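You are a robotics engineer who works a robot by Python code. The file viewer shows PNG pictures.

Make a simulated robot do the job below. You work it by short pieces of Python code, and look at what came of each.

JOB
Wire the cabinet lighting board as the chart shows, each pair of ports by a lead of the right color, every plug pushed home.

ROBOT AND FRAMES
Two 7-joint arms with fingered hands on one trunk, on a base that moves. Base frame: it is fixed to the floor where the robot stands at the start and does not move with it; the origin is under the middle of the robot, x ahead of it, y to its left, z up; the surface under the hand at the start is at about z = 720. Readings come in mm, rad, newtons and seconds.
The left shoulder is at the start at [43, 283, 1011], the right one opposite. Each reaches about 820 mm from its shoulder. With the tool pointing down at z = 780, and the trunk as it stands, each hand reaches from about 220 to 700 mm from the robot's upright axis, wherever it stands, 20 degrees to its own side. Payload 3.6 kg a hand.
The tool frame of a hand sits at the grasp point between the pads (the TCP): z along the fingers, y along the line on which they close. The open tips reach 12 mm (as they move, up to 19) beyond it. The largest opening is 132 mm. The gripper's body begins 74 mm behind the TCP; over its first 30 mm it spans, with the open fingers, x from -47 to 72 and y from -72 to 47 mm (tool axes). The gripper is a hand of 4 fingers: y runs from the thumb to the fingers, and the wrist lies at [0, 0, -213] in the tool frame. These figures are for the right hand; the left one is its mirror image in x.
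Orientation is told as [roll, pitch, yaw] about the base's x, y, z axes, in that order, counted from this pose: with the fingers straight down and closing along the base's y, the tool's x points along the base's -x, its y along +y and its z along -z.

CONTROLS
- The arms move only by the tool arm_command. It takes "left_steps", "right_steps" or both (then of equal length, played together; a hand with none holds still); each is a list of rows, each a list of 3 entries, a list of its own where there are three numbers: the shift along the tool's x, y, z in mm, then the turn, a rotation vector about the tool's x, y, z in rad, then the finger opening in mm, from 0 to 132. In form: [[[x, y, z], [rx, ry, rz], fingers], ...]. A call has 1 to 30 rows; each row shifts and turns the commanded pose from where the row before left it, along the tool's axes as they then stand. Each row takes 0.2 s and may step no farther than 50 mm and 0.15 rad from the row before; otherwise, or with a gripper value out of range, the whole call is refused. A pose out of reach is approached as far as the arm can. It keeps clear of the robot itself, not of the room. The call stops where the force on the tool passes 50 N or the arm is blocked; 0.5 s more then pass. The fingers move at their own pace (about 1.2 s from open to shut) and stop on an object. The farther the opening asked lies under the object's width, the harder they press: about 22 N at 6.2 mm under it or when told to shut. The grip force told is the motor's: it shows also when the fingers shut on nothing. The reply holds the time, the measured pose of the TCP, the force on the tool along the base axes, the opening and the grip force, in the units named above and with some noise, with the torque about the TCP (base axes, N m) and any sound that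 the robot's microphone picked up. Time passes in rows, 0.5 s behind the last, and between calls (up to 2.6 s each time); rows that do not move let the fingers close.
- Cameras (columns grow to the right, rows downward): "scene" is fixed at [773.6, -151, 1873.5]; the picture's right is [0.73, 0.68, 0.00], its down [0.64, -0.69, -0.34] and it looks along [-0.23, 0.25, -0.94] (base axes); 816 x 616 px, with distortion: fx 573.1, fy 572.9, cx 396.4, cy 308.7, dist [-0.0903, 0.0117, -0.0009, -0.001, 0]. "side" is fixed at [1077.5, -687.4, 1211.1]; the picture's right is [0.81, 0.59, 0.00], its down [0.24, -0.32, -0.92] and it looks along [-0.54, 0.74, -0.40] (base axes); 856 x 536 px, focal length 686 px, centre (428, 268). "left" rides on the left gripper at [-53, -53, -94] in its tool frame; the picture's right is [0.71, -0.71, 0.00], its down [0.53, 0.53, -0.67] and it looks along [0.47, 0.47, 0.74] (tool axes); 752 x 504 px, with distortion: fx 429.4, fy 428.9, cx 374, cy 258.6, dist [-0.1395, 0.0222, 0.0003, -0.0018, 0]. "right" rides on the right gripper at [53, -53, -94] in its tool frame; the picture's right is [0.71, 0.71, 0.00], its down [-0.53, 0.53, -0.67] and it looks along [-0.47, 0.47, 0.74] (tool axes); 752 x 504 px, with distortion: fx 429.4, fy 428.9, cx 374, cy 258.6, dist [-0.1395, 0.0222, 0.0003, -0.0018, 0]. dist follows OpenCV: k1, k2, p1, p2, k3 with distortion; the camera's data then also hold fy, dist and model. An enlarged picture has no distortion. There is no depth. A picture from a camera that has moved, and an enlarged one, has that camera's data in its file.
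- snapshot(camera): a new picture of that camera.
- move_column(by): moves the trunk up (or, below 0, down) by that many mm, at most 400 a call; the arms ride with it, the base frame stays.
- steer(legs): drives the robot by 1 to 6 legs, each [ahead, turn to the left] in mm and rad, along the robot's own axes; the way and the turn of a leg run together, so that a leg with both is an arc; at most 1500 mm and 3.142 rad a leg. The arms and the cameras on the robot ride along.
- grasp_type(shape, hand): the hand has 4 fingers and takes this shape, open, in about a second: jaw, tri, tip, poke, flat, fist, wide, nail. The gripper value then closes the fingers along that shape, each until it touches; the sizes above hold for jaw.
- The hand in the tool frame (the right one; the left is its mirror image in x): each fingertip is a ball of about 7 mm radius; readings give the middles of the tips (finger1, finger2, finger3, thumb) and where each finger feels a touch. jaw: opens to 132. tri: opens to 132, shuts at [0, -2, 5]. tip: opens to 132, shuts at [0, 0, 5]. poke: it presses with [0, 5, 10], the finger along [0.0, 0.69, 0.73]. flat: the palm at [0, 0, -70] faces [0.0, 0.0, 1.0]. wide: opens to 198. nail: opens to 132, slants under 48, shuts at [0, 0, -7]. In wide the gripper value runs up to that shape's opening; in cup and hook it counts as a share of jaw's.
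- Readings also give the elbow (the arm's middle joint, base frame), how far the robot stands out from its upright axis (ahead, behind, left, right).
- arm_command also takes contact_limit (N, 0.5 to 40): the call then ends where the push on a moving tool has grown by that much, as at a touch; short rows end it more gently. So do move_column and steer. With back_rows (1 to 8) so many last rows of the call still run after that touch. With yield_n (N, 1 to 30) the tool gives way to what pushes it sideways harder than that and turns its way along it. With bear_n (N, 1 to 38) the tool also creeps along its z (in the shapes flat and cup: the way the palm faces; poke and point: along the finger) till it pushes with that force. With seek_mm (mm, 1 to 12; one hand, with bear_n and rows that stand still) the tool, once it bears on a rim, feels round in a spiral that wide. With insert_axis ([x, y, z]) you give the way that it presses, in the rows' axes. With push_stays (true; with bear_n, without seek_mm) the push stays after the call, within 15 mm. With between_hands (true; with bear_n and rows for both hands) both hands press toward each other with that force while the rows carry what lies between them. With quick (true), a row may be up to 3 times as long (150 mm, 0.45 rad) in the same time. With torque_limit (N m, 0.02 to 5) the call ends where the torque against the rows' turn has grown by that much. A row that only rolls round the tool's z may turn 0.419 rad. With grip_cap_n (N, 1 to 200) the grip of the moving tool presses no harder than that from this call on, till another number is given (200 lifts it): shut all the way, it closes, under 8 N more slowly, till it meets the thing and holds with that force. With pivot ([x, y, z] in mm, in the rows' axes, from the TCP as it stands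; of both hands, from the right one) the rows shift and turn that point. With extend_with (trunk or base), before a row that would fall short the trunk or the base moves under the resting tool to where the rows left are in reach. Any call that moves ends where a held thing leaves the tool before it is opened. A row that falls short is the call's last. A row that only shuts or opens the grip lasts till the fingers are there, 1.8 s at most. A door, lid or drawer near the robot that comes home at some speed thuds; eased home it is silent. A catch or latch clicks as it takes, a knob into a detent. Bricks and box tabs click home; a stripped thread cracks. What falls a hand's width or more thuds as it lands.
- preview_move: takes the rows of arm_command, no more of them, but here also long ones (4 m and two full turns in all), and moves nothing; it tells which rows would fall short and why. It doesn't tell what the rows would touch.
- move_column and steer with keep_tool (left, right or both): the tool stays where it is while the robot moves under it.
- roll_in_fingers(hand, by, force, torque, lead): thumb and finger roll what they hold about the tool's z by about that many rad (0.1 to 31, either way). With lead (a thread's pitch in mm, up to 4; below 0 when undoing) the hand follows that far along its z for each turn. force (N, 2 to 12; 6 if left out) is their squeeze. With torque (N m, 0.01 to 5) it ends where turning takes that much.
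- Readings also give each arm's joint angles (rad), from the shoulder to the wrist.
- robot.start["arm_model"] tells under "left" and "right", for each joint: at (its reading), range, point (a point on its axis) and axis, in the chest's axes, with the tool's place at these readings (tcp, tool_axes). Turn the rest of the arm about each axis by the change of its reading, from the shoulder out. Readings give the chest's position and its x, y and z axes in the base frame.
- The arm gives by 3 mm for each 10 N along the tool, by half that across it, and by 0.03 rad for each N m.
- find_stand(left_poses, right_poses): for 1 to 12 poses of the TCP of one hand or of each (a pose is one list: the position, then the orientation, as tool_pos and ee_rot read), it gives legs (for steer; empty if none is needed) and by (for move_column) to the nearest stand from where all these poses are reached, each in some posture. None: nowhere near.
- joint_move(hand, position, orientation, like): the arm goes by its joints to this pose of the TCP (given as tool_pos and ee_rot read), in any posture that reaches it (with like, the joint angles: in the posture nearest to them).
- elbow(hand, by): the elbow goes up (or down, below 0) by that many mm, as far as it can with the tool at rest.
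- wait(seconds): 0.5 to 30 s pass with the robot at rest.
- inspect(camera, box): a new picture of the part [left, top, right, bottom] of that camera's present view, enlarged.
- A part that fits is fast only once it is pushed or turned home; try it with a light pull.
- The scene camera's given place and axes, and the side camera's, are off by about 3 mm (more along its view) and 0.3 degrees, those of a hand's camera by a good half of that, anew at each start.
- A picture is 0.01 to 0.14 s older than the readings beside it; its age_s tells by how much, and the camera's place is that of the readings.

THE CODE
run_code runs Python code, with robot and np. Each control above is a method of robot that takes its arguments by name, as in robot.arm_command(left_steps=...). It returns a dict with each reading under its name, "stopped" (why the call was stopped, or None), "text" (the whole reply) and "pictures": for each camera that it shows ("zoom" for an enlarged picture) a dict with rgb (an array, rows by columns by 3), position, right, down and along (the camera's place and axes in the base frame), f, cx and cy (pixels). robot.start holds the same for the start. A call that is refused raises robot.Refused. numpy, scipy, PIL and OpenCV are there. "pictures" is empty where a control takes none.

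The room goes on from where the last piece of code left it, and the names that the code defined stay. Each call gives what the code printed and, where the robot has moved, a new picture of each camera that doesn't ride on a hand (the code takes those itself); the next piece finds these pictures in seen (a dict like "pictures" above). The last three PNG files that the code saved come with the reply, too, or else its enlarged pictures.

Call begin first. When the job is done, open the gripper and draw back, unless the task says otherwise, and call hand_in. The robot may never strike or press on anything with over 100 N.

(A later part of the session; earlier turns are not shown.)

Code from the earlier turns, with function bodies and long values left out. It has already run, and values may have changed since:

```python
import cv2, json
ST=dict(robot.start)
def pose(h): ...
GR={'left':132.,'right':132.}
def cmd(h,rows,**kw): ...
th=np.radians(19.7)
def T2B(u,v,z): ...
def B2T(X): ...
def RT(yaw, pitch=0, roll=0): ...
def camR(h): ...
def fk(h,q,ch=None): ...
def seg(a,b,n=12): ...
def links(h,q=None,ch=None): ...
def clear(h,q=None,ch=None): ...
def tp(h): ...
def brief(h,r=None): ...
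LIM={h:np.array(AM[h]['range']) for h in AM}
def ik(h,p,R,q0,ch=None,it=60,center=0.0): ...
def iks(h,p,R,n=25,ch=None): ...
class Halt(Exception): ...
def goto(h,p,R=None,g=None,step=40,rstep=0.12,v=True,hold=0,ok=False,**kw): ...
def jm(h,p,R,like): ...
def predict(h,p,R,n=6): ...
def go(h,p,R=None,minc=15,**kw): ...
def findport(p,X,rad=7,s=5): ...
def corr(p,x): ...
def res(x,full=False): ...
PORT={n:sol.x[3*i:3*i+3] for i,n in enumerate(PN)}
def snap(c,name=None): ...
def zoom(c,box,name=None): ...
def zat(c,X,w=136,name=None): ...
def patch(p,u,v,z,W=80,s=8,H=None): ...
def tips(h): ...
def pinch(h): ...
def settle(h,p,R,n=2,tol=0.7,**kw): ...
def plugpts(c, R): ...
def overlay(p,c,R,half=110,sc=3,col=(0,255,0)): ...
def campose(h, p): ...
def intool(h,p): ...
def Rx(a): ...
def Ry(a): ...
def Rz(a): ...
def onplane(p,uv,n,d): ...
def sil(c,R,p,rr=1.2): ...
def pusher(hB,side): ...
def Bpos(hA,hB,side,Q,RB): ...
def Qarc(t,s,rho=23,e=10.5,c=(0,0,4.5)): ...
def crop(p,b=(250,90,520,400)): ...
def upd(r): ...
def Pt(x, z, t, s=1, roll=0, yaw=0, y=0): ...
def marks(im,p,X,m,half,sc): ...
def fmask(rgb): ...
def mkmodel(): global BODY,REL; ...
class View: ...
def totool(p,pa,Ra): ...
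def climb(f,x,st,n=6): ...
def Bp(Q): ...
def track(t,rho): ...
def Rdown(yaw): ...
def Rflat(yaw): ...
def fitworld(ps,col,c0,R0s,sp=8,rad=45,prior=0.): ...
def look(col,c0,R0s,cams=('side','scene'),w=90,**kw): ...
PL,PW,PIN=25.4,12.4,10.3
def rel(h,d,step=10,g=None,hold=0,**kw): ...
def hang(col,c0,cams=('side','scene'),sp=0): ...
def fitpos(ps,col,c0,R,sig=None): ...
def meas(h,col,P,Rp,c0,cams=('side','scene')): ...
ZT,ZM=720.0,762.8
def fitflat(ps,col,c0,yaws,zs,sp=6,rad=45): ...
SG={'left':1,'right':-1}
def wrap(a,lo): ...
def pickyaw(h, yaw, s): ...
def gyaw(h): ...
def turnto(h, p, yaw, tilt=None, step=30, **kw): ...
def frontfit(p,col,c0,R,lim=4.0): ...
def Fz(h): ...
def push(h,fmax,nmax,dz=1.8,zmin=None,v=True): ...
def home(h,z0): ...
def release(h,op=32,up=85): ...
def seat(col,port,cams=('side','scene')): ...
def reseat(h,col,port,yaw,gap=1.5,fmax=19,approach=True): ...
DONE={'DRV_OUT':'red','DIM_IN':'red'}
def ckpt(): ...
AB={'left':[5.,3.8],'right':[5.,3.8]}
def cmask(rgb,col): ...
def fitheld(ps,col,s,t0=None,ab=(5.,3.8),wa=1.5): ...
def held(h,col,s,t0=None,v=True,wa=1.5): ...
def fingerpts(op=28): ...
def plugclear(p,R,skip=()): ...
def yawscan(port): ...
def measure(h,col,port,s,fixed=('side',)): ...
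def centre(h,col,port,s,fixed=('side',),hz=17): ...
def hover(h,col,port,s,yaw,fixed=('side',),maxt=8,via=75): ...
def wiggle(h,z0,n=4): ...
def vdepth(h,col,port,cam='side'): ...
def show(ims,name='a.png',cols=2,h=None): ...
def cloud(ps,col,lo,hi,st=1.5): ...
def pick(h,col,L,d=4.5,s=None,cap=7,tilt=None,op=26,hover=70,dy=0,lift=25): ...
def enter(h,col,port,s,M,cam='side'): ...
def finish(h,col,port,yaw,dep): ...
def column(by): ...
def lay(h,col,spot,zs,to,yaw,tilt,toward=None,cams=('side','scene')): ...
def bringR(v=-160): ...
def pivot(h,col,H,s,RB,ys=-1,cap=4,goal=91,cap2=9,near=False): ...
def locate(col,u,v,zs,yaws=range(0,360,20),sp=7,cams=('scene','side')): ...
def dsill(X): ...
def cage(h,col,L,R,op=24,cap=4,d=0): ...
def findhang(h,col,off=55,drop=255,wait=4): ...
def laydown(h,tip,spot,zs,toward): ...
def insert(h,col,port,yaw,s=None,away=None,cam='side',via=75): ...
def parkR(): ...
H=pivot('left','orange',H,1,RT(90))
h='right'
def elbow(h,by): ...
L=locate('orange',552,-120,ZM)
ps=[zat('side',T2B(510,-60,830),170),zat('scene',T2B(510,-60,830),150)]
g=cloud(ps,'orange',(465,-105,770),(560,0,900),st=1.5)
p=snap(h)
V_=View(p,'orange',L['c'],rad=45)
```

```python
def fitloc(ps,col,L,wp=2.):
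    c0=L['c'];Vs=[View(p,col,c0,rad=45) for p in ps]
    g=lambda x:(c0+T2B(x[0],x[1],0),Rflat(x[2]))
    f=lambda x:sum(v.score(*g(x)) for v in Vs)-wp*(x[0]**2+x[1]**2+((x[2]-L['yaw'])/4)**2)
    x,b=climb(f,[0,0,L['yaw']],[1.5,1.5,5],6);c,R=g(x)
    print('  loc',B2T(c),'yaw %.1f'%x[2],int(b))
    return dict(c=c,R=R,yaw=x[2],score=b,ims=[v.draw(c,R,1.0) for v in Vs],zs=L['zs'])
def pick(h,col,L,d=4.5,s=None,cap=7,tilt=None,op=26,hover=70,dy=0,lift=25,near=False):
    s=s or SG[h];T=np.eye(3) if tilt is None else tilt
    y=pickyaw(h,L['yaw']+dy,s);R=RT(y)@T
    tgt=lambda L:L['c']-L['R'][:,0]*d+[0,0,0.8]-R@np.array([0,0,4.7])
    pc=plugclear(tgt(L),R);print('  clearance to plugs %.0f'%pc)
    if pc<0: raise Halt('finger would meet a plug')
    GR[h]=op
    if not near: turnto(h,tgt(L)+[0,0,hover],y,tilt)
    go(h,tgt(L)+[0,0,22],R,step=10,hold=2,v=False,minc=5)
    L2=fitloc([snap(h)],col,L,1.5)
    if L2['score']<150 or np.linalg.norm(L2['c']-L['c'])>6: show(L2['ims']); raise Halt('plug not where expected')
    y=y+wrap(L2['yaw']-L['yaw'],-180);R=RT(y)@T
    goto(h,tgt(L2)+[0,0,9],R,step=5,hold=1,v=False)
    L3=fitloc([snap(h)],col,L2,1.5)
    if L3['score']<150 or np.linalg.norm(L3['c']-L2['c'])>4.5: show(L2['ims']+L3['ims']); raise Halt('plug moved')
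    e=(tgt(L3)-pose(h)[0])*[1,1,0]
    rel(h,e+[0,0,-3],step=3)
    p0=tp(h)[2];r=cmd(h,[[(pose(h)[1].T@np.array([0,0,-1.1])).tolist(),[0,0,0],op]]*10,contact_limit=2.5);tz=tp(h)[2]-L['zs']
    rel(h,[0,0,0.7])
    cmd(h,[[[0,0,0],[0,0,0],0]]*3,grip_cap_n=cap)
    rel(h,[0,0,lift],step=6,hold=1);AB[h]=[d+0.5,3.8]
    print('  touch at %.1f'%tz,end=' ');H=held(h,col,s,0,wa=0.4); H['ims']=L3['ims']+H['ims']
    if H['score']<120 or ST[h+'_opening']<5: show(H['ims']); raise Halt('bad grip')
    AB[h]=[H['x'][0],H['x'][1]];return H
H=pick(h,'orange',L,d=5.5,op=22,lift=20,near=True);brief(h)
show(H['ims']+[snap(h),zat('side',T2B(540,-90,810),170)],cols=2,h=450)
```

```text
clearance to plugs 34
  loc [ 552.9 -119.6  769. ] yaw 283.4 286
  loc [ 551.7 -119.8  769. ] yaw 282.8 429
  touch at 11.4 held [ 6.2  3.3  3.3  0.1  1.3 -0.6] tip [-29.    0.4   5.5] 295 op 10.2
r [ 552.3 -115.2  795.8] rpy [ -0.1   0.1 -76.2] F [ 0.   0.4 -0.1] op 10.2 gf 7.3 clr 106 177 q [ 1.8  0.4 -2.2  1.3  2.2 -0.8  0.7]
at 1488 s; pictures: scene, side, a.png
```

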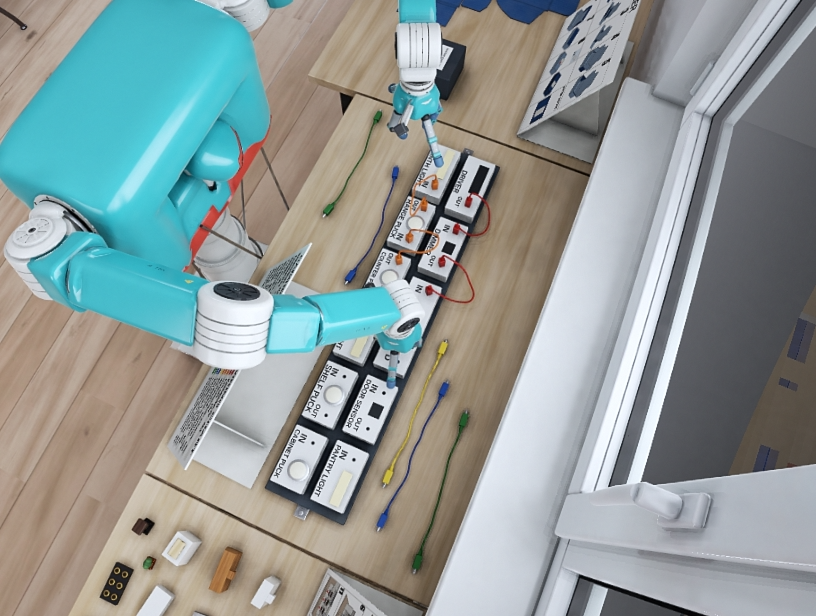

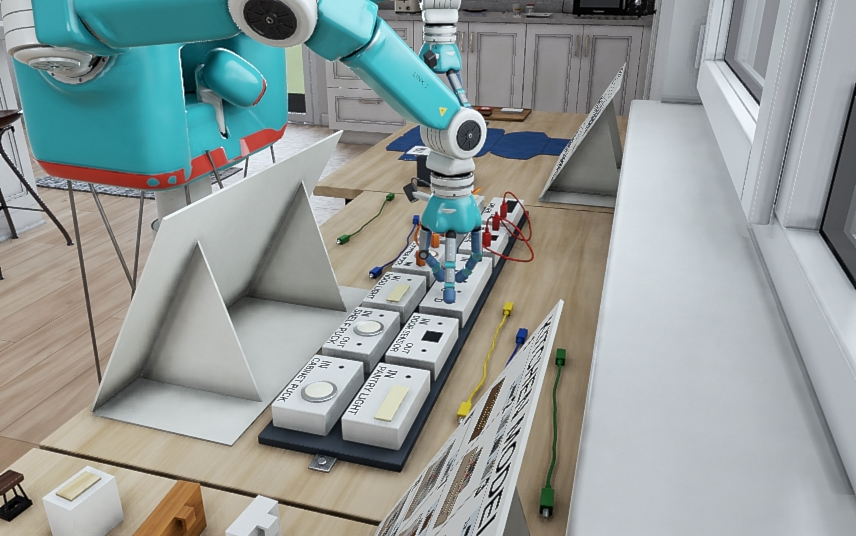

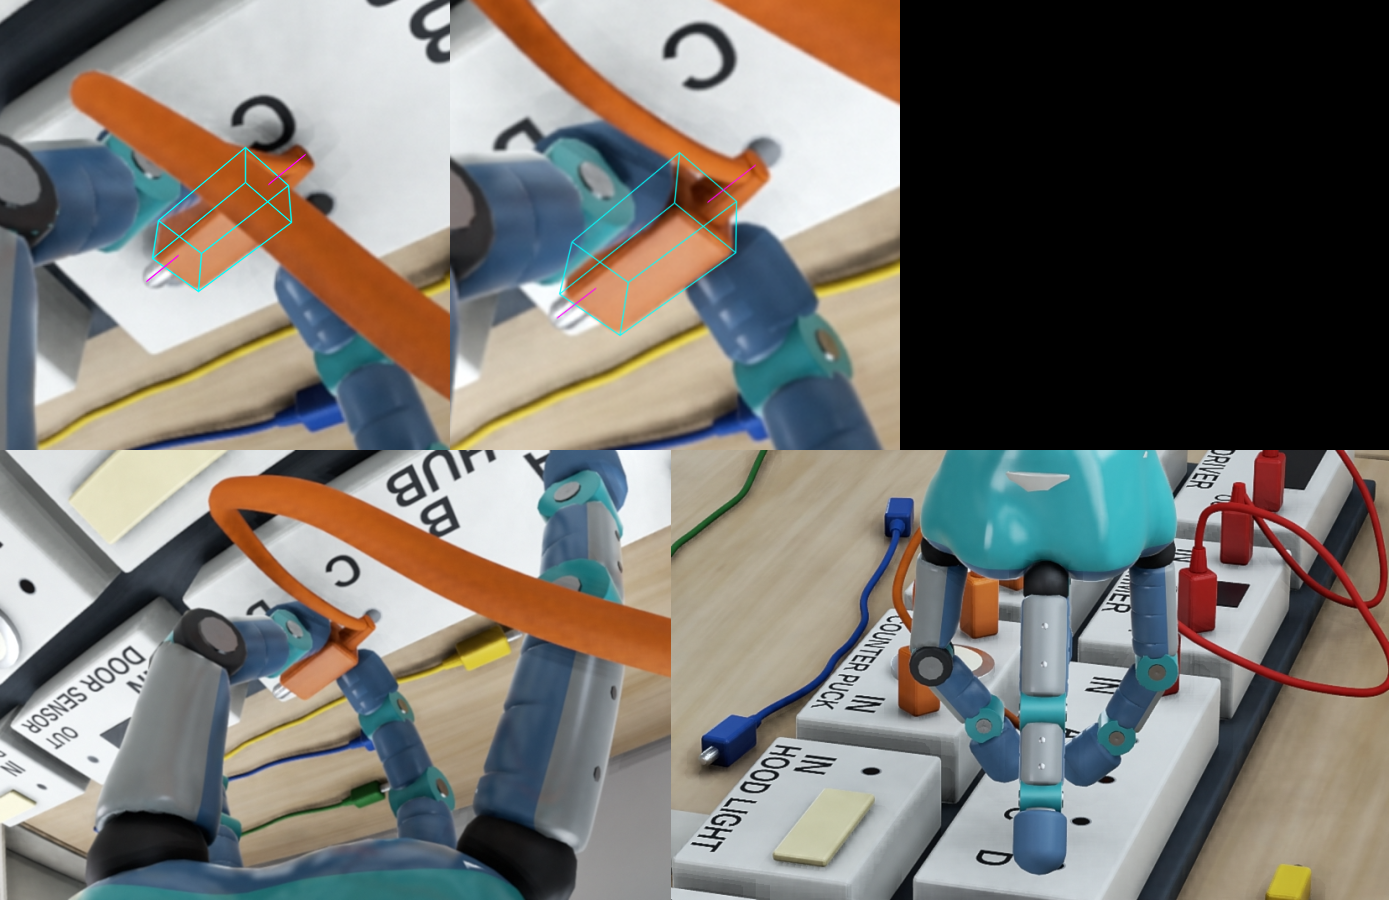

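```python
rel(h,[0,0,50],step=10)
turnto(h,T2B(530,-135,895),0,Rx(-40),step=15);brief(h)
GR['left']=20
turnto('left',T2B(520,170,960),90);go('left',T2B(550,80,945),None);print(tips('left'))
H=held(h,'orange',-1)
show(H['ims']+[snap(h),zat('side',T2B(530,-90,860),260)],cols=3,h=420)
```

```text
r [ 530.4 -135.7  895.7] rpy [40.1 -0.2 -0.1] F [-0.5 -0.9  0.4] op 10.1 gf 7.2 clr 88 201 q [ 1.4  1.  -1.6  1.6  2.2 -0.7 -1. ]  
l [548.7  78.4 943.7] rpy [ 0.1 -0.1 90.3] F [ 0.9 -0.2 -0.1] op 20.0 gf 0.1 clr 177 170 q [ 1.6  0.6 -1.4  1.4 -1.4  1.5  1.1]  
[[-97.6   0.2 -10.2]
 [  0.1  15.7   4.8]
 [ 96.3   0.   -8.8]
 [  0.2 -15.7   4.7]]
held [ 6.3  3.6  6.6 -0.2 -0.3  1. ] tip [-28.7  -0.6   7.4] 161 op 10.1
at 1498 s; pictures: scene, side, a.png
```

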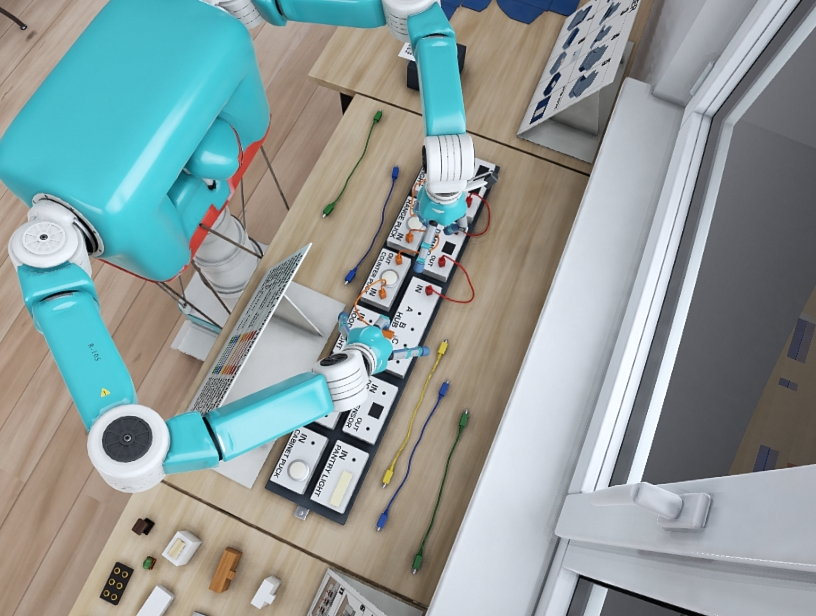

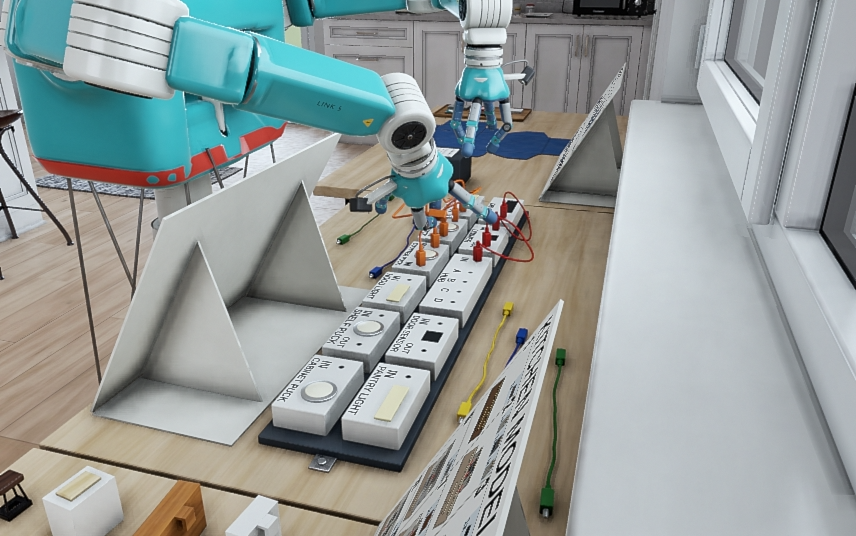

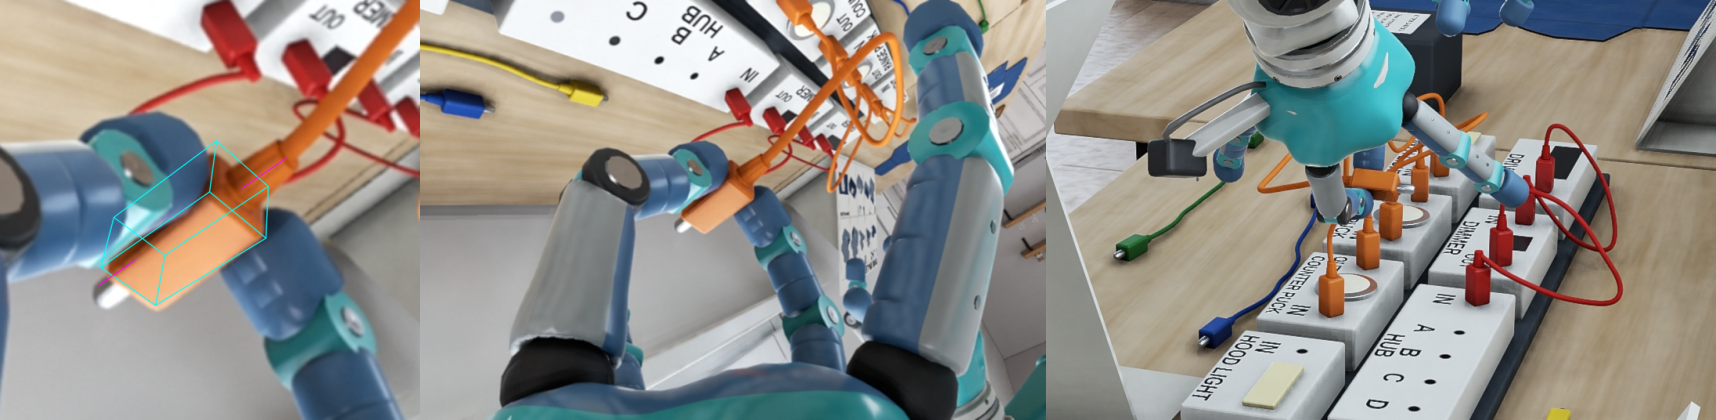

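```python
p=snap(h);hsv=cv2.cvtColor(cv2.GaussianBlur(p['rgb'],(5,5),1),cv2.COLOR_RGB2HSV)
for x,y in[(345,255),(335,265),(355,245),(370,235),(385,210),(200,150),(60,200),(480,220),(300,350),(560,215)]: print((x,y),hsv[y,x],p['rgb'][y,x])
```

```text
(345, 255) [ 13 126 215] [215 156 109]
(335, 265) [ 14 122 217] [217 160 113]
(355, 245) [ 13 130 216] [216 155 106]
(370, 235) [ 13 130 214] [214 154 105]
(385, 210) [ 10 240 104] [99 37  5]
(200, 150) [ 18  52 192] [192 177 152]
(60, 200) [ 18  65 173] [172 154 128]
(480, 220) [ 24  12 104] [105 104 100]
(300, 350) [105   3 164] [162 163 164]
(560, 215) [ 16  65 164] [163 144 121]
at 1498 s; pictures: none, as the robot has not moved
```

```python
def cmask(rgb,col):
    hsv=cv2.cvtColor(cv2.GaussianBlur(rgb,(3,3),0.6),cv2.COLOR_RGB2HSV).astype(int);H,S,Vv=hsv[...,0],hsv[...,1],hsv[...,2]
    if col=='red': m=((H<5)|(H>170))&(S>110)&(Vv>30)
    if col=='orange': m=((H>=5)&(H<=18)&(S>150)&(Vv>35))|((H>=5)&(H<=13)&(S>115)&(Vv>35))|((H>=5)&(H<=15)&(S>100)&(Vv>170))
    if col=='yellow': m=(H>=21)&(H<=34)&(S>125)&(Vv>40)
    if col=='green': m=(H>=48)&(H<=79)&(S>70)&(Vv>20)
    if col=='blue': m=(H>=109)&(H<=122)&(S>150)&(Vv>30)
    return m
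H=held(h,'orange',-1)
def parkL():
    p=tp('left');go('left',T2B(min(p[0],540),p[1]+50,p[2]+80),None,v=False);go('left',T2B(450,300,980),None,v=False)
H=pivot(h,'orange',H,-1,RT(90),ys=1);parkL();yawscan('HUB_A')
show(H['seq'],cols=5,h=330)
```

```text
held [6.  3.3 3.1 0.  0.2 0.7] tip [-28.8  -0.3   5.4] 303 op 10.1
  pivot 6:3(1N) 23:9(1N) 40:26(2N) 57:53(1N) 74:75(1N) 83:87(1N)
held [ 6.1  4.2 83.7  0.1  0.1  0.7] tip [ 1.   0.1 29.8] 225 op 8.2
HUB_A -90:0 -80:2 -70:8 -60:16 -50:12 -40:14 -30:8 -20:2 -10:-6 0:-11 10:-2 20:2 30:8 40:15 50:21 60:16 70:8 80:2
at 1517 s; pictures: scene, side, a.png
```

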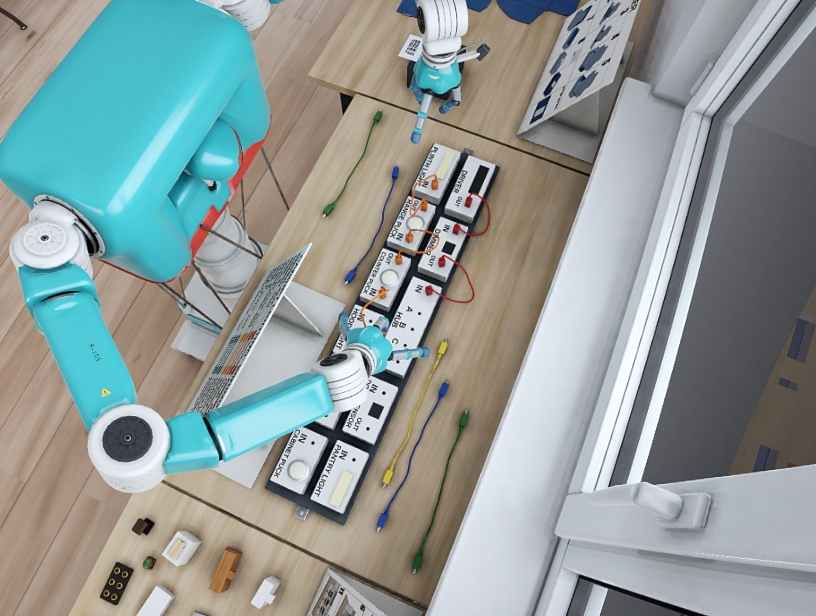

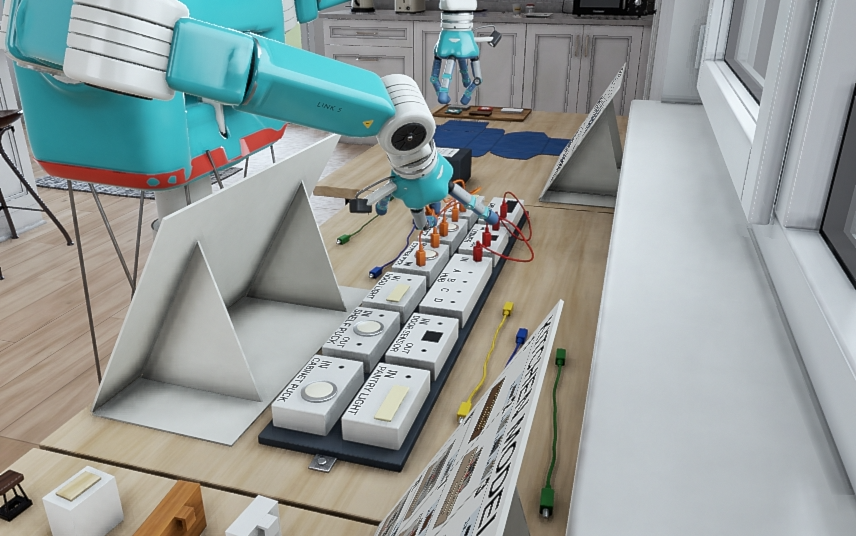

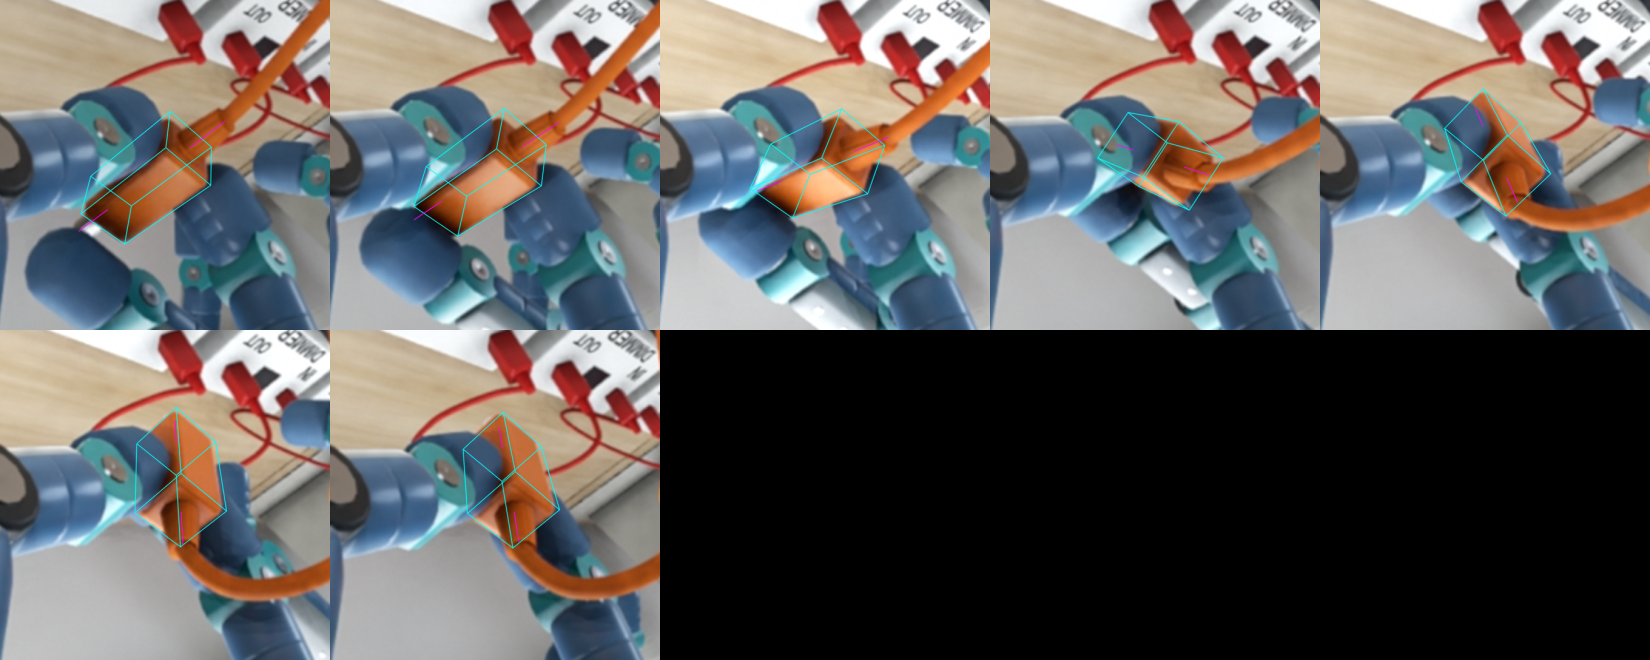

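```python
turnto(h,T2B(545,-85,885),-45,step=12)
M=hover(h,'orange','HUB_A',-1,-45,via=65);brief(h)
show(M['ims']+[snap(h),zat('side',PORT['HUB_A']+[0,0,30],150)],cols=2,h=450)
```

```text
e [-0.4  0.4 15.7] | pose [ 0.3  0.8 17.2] side [-0.9 -1.8] 0.83 0.00 | [ 6.2  3.8 84. ] ax [ 0. -0.]
r [566.3 -32.2 810. ] rpy [ -0.1   5.8 -44.7] F [ 0.5 -0.6 -0.6] op 7.1 gf 9.8 clr 98 151 q [ 1.7  0.2 -2.   0.9  2.2 -1.1  0. ]
at 1522 s; pictures: scene, side, a.png
```

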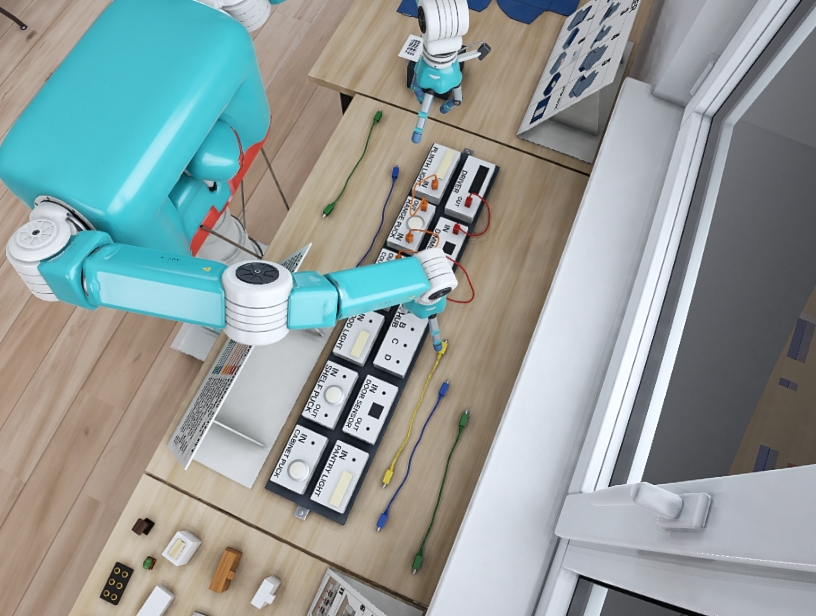

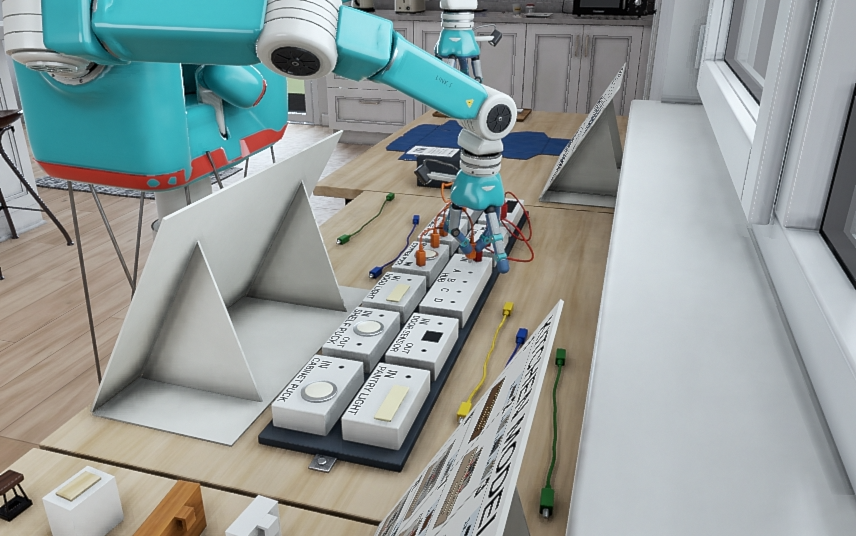

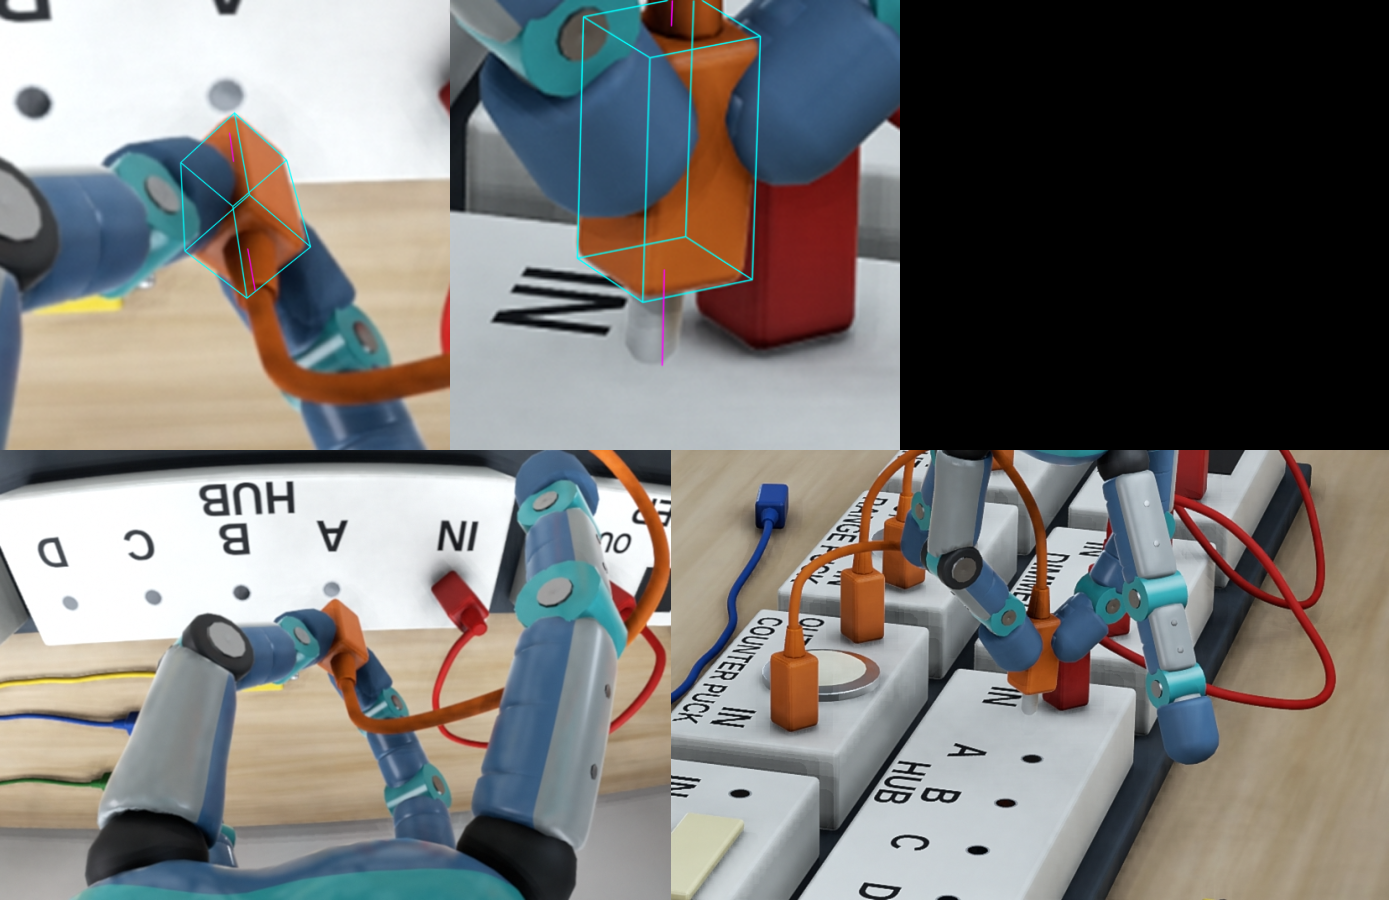

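```python
def home(h,col,port,yaw,gap,fmax=19,tries=2):
    P=PORT[port];GR[h]=26
    for k in range(tries):
        go(h,P+[0,0,gap+30],RT(yaw),step=10,hold=1,v=False,minc=3)
        rel(h,P+[0,0,gap+23]-pose(h)[0],step=4,hold=2)
        cmd(h,[[[0,0,0],[0,0,0],0]]*3,grip_cap_n=200); z0=tp(h)[2];print('  regrip',tp(h)-B2T(P),pinch(h),B2T(ST[h+'_contact_force']))
        o=push(h,fmax,13,dz=1.9);moved=z0-ZM-np.mean([a for a,_ in o[-2:]])
        release(h,op=26,up=3)
        if moved>gap+0.3: break
        gap=max(0.5,gap-moved+2);print('  again; gap about %.1f'%gap)
    DONE[port]=col;ckpt()
dep,ims=enter(h,'orange','HUB_A',-1,M)
release(h,op=26,up=3);home(h,'orange','HUB_A',-45,max(0,PIN-dep))
show(ims[-1:]+[snap(h),zat('side',PORT['HUB_A']+[0,0,30],150),zat('scene',PORT['HUB_A']+[0,0,30],150)],cols=2,h=450)
```

```text
push 32.3/-0.5 30.2/-0.7 29.0/-1.0 29.4/1.2 29.0/3.7 28.5/4.2 26.7/4.5 26.5/6.9 F [1.4 0.3 6.9] T [0.06, -0.01, -0.06]
  seen depth 4.4 lateral 1.7 fit 0.74 0.01
  regrip [ 0.4 -0.3 28.1] [0.  0.  5.4] [ 0.1 -0.1  0. ]
  push 27.9/0.7 27.7/4.2 27.2/5.6 25.3/7.5 26.5/9.4 24.1/11.4 20.9/9.1 20.5/11.7 20.5/13.2 19.4/17.3 19.2/18.2 19.4/23.3 F [-1.7 -1.3 23.3] T [0.0, 0.01, 0.0]
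at 1555 s; pictures: scene, side, a.png
```

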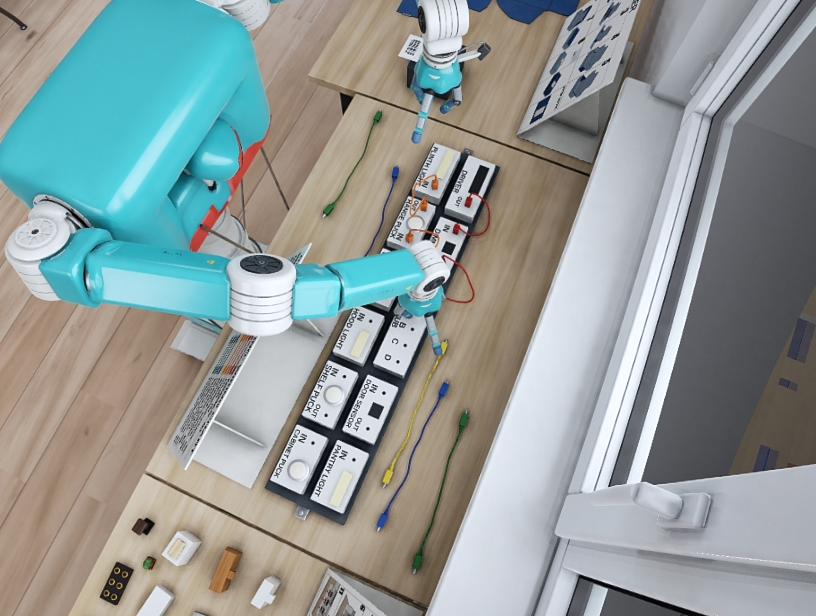

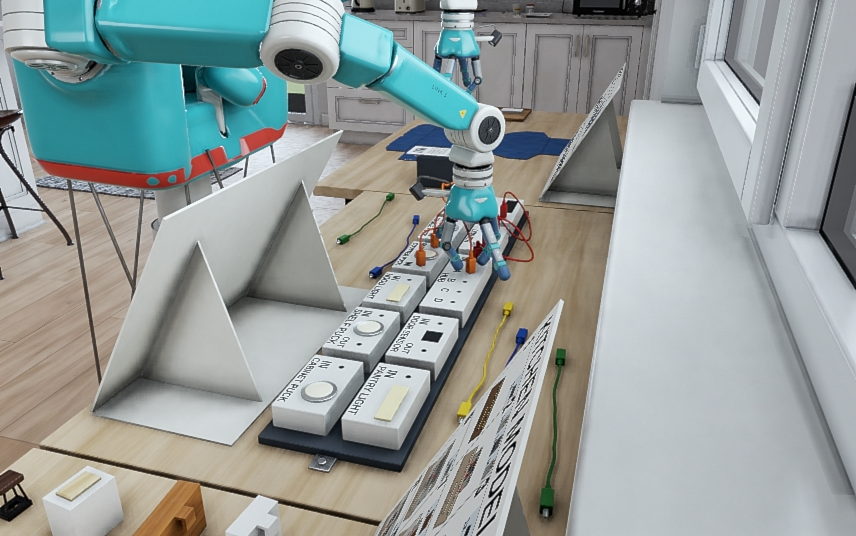

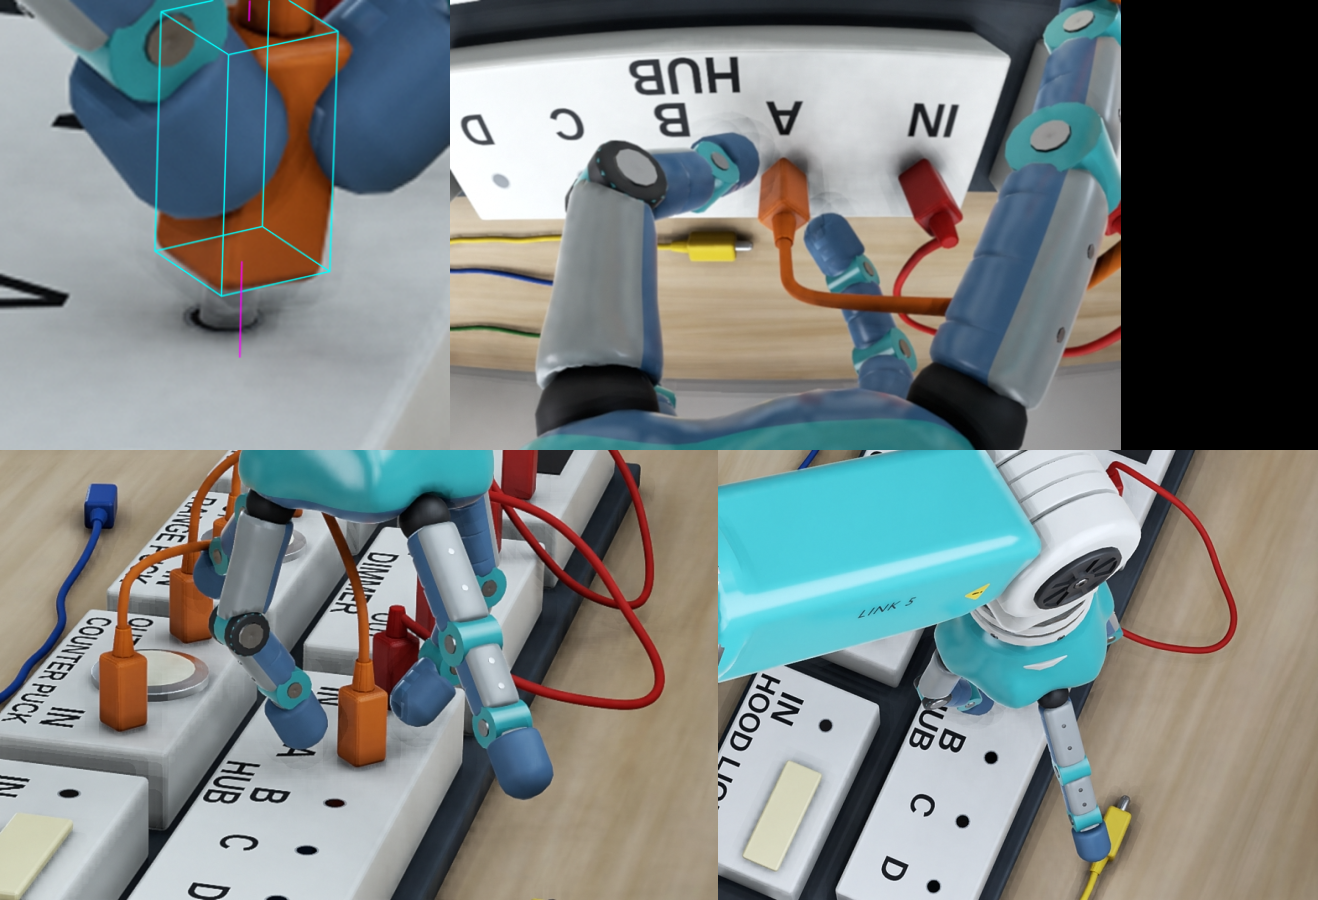

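```python
def slipout(h,sx,up=60):
    x=pose(h)[1][:,0]*[1,1,0]
    rel(h,[0,0,14],step=4,contact_limit=2.5)
    r=rel(h,-sx*x*42+[0,0,50],step=4,contact_limit=2.5)
    if r['stopped']: raise Halt('snag')
    r=rel(h,[0,0,up],step=5,contact_limit=2.5)
    if r['stopped']: raise Halt('snag')
slipout(h,1);go(h,T2B(520,-330,1050),None,v=False)
ims=[]
for n in('HUB_A','CNT_IN','HUB_IN','CNT_OUT'): ims+=seat(DONE[n],n)[1]
show(ims,cols=4,h=400);print(ST['text'][-900:])
```

```text
HUB_A orange gap 0.1 yaw 44 score 709
CNT_IN orange gap 0.3 yaw 48 score 685
HUB_IN red gap 0.3 yaw 41 score 601
CNT_OUT orange gap -0.0 yaw 41 score 682
2], [0.1, 15.7, 4.8], [95.4, 0.1, -10.4], [0.2, -15.7, 4.7]]
left_joint angles: [1.555, 1.396, -1.398, 2.007, -1.354, 1.459, 0.927]
left_elbow: [65.0, 567.5, 1220.0]
right_tool_pos: [600.2, -137.6, 1051.5]
right_ee_rot: [-0.003, 0.006, -0.443]
right_contact_force: [-0.7, 0.8, -0.4]
right_torque: [0.0, 0.01, -0.02]
right_opening: 27.0
right_grasp_force: 0.0
right_shape: tip
right_fingertips: [[96.0, 0.1, -9.0], [-0.3, 20.4, 5.7], [-95.9, 0.3, -9.0], [0.9, -19.9, 4.8]]
right_joint angles: [2.164, 1.196, -2.079, 1.639, 2.152, -1.319, -0.169]
right_elbow: [416.7, -354.1, 1322.0]
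right joints allow a turn about the tool's z of: [3.316, -2.967]
trunk travel left (down, up): [-405.0, 271.0]
robot x, y, heading: [40.4, -2.6, 0.348]
stands out: [563.0, 250.0, 602.0, 538.0]
chest position: [46.1, -0.3, 1128.1]
chest axes: [[0.9404, 0.3379, -0.0372], [-0.3382, 0.9411, 0.0], [0.035, 0.0126, 0.9993]]
at 1566 s; pictures: scene, side, a.png
```

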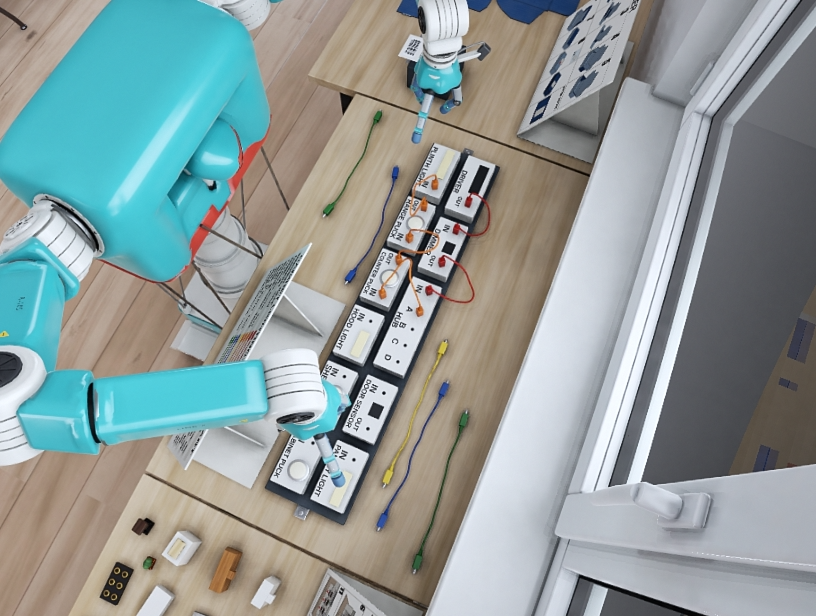

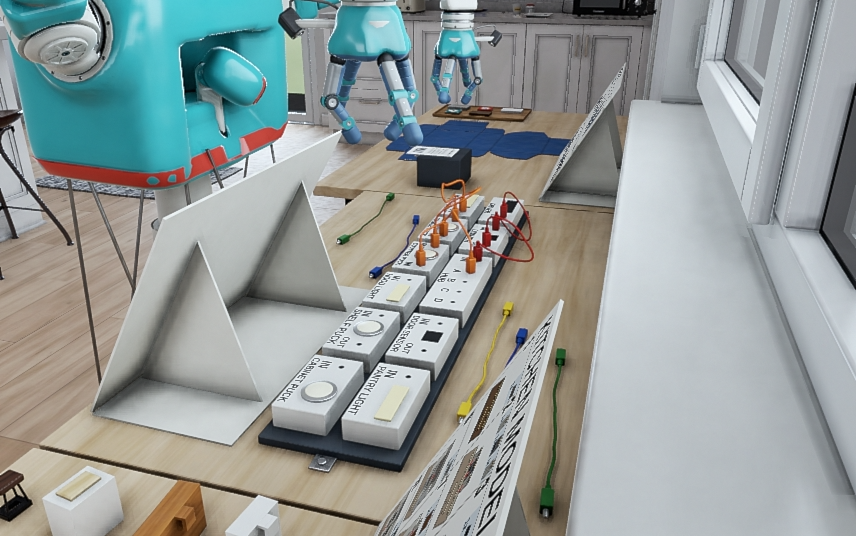

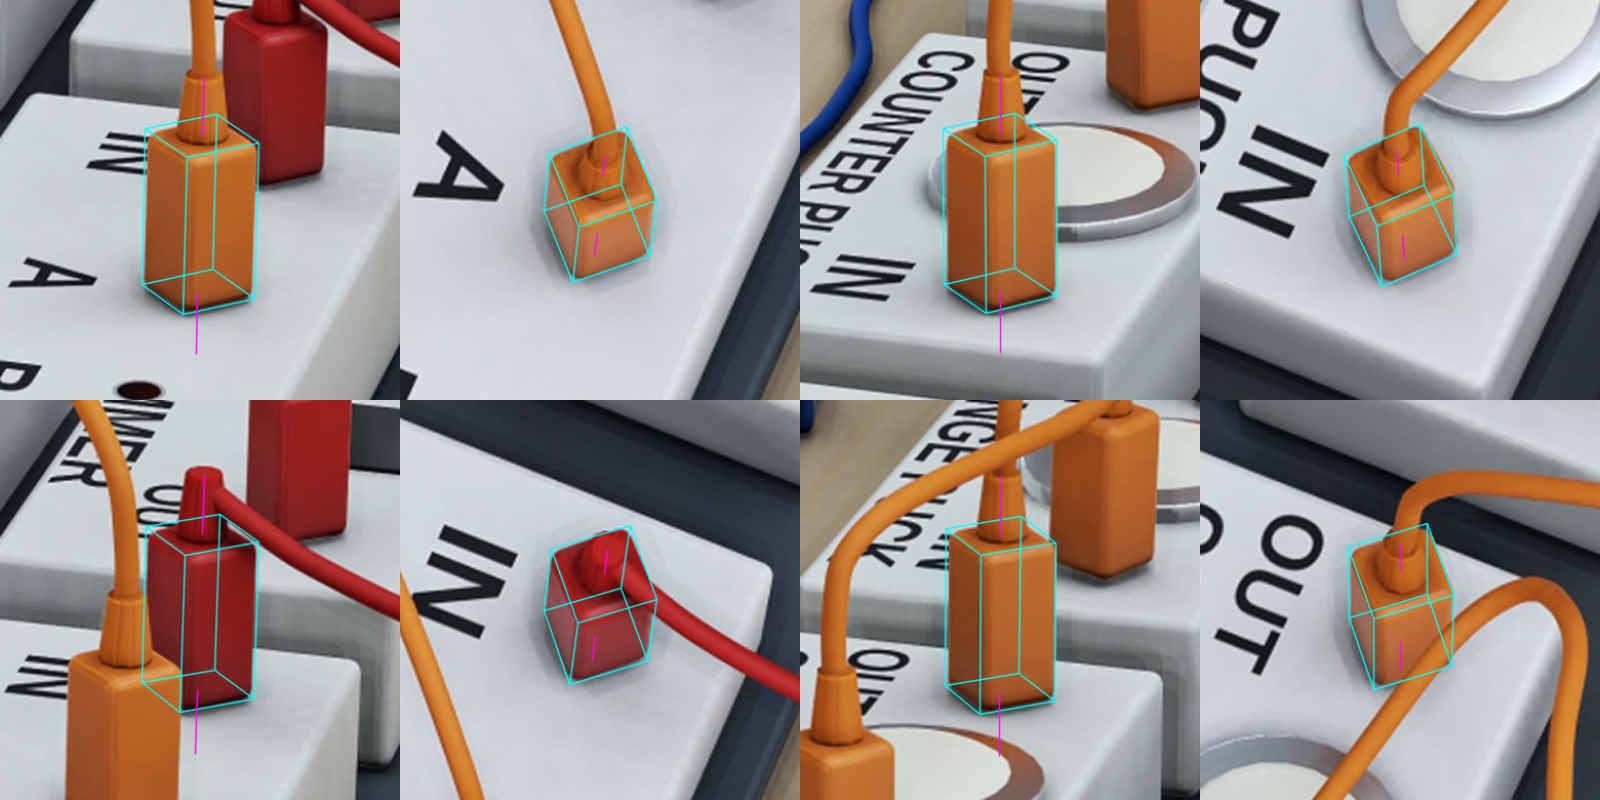

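```python
def base():
    x,y,a=ST['robot x, y, heading'];b=B2T(np.array([x,y,0]));return b[0],b[1],np.degrees(a-th)
def steer(legs,**kw):
    upd(robot.steer(legs=[[float(a),float(np.radians(b))] for a,b in legs],**kw));print('base',np.round(base(),1),ST['stopped'],ST.get('sound'))
def shoulders(): return [np.round(B2T(fk(h,ST[h+'_joint angles'])[2][1])) for h in('left','right')]
print(base(),shoulders())
L=locate('yellow',635,-70,ZT,yaws=[70,80,90,100,110])
steer([[-38,0]]);steer([[0,20]]);print(shoulders());brief('left');brief('right')
show(L['ims']+[zat('scene',T2B(170,-50,720),250)],cols=3,h=500)
```

```text
(np.float64(37.15896233850632), np.float64(-16.066471856803815), np.float64(0.23893127055264785)) [array([  83.,  261., 1147.]), array([  80., -289., 1158.])]
flat [633.1 -69.4 726.2] yaw 89.7 694
  clear [(-20, 15), (-10, 20), (0, 27), (10, 35), (20, 21)]
base [ -5.2 -16.    0. ] None None
base [ -1.2 -31.9  19.7] None None
[array([ -49.,  245., 1148.]), array([ 135., -273., 1159.])]
l [280.3 408.1 979.5] rpy [  0.1   0.  110.1] F [-0.1 -0.4 -0.5] op 20.0 gf 0.0 clr 427 451 q [ 1.6  1.4 -1.4  2.  -1.4  1.5  0.9]  
r [ 559.5 -164.  1051.5] rpy [ -0.1   0.1 -25.2] F [-1.4 -0.3 -0.6] op 27.0 gf 0.1 clr 171 208 q [ 2.2  1.2 -2.1  1.6  2.2 -1.3 -0.2]
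at 1569 s; pictures: scene, side, a.png
```

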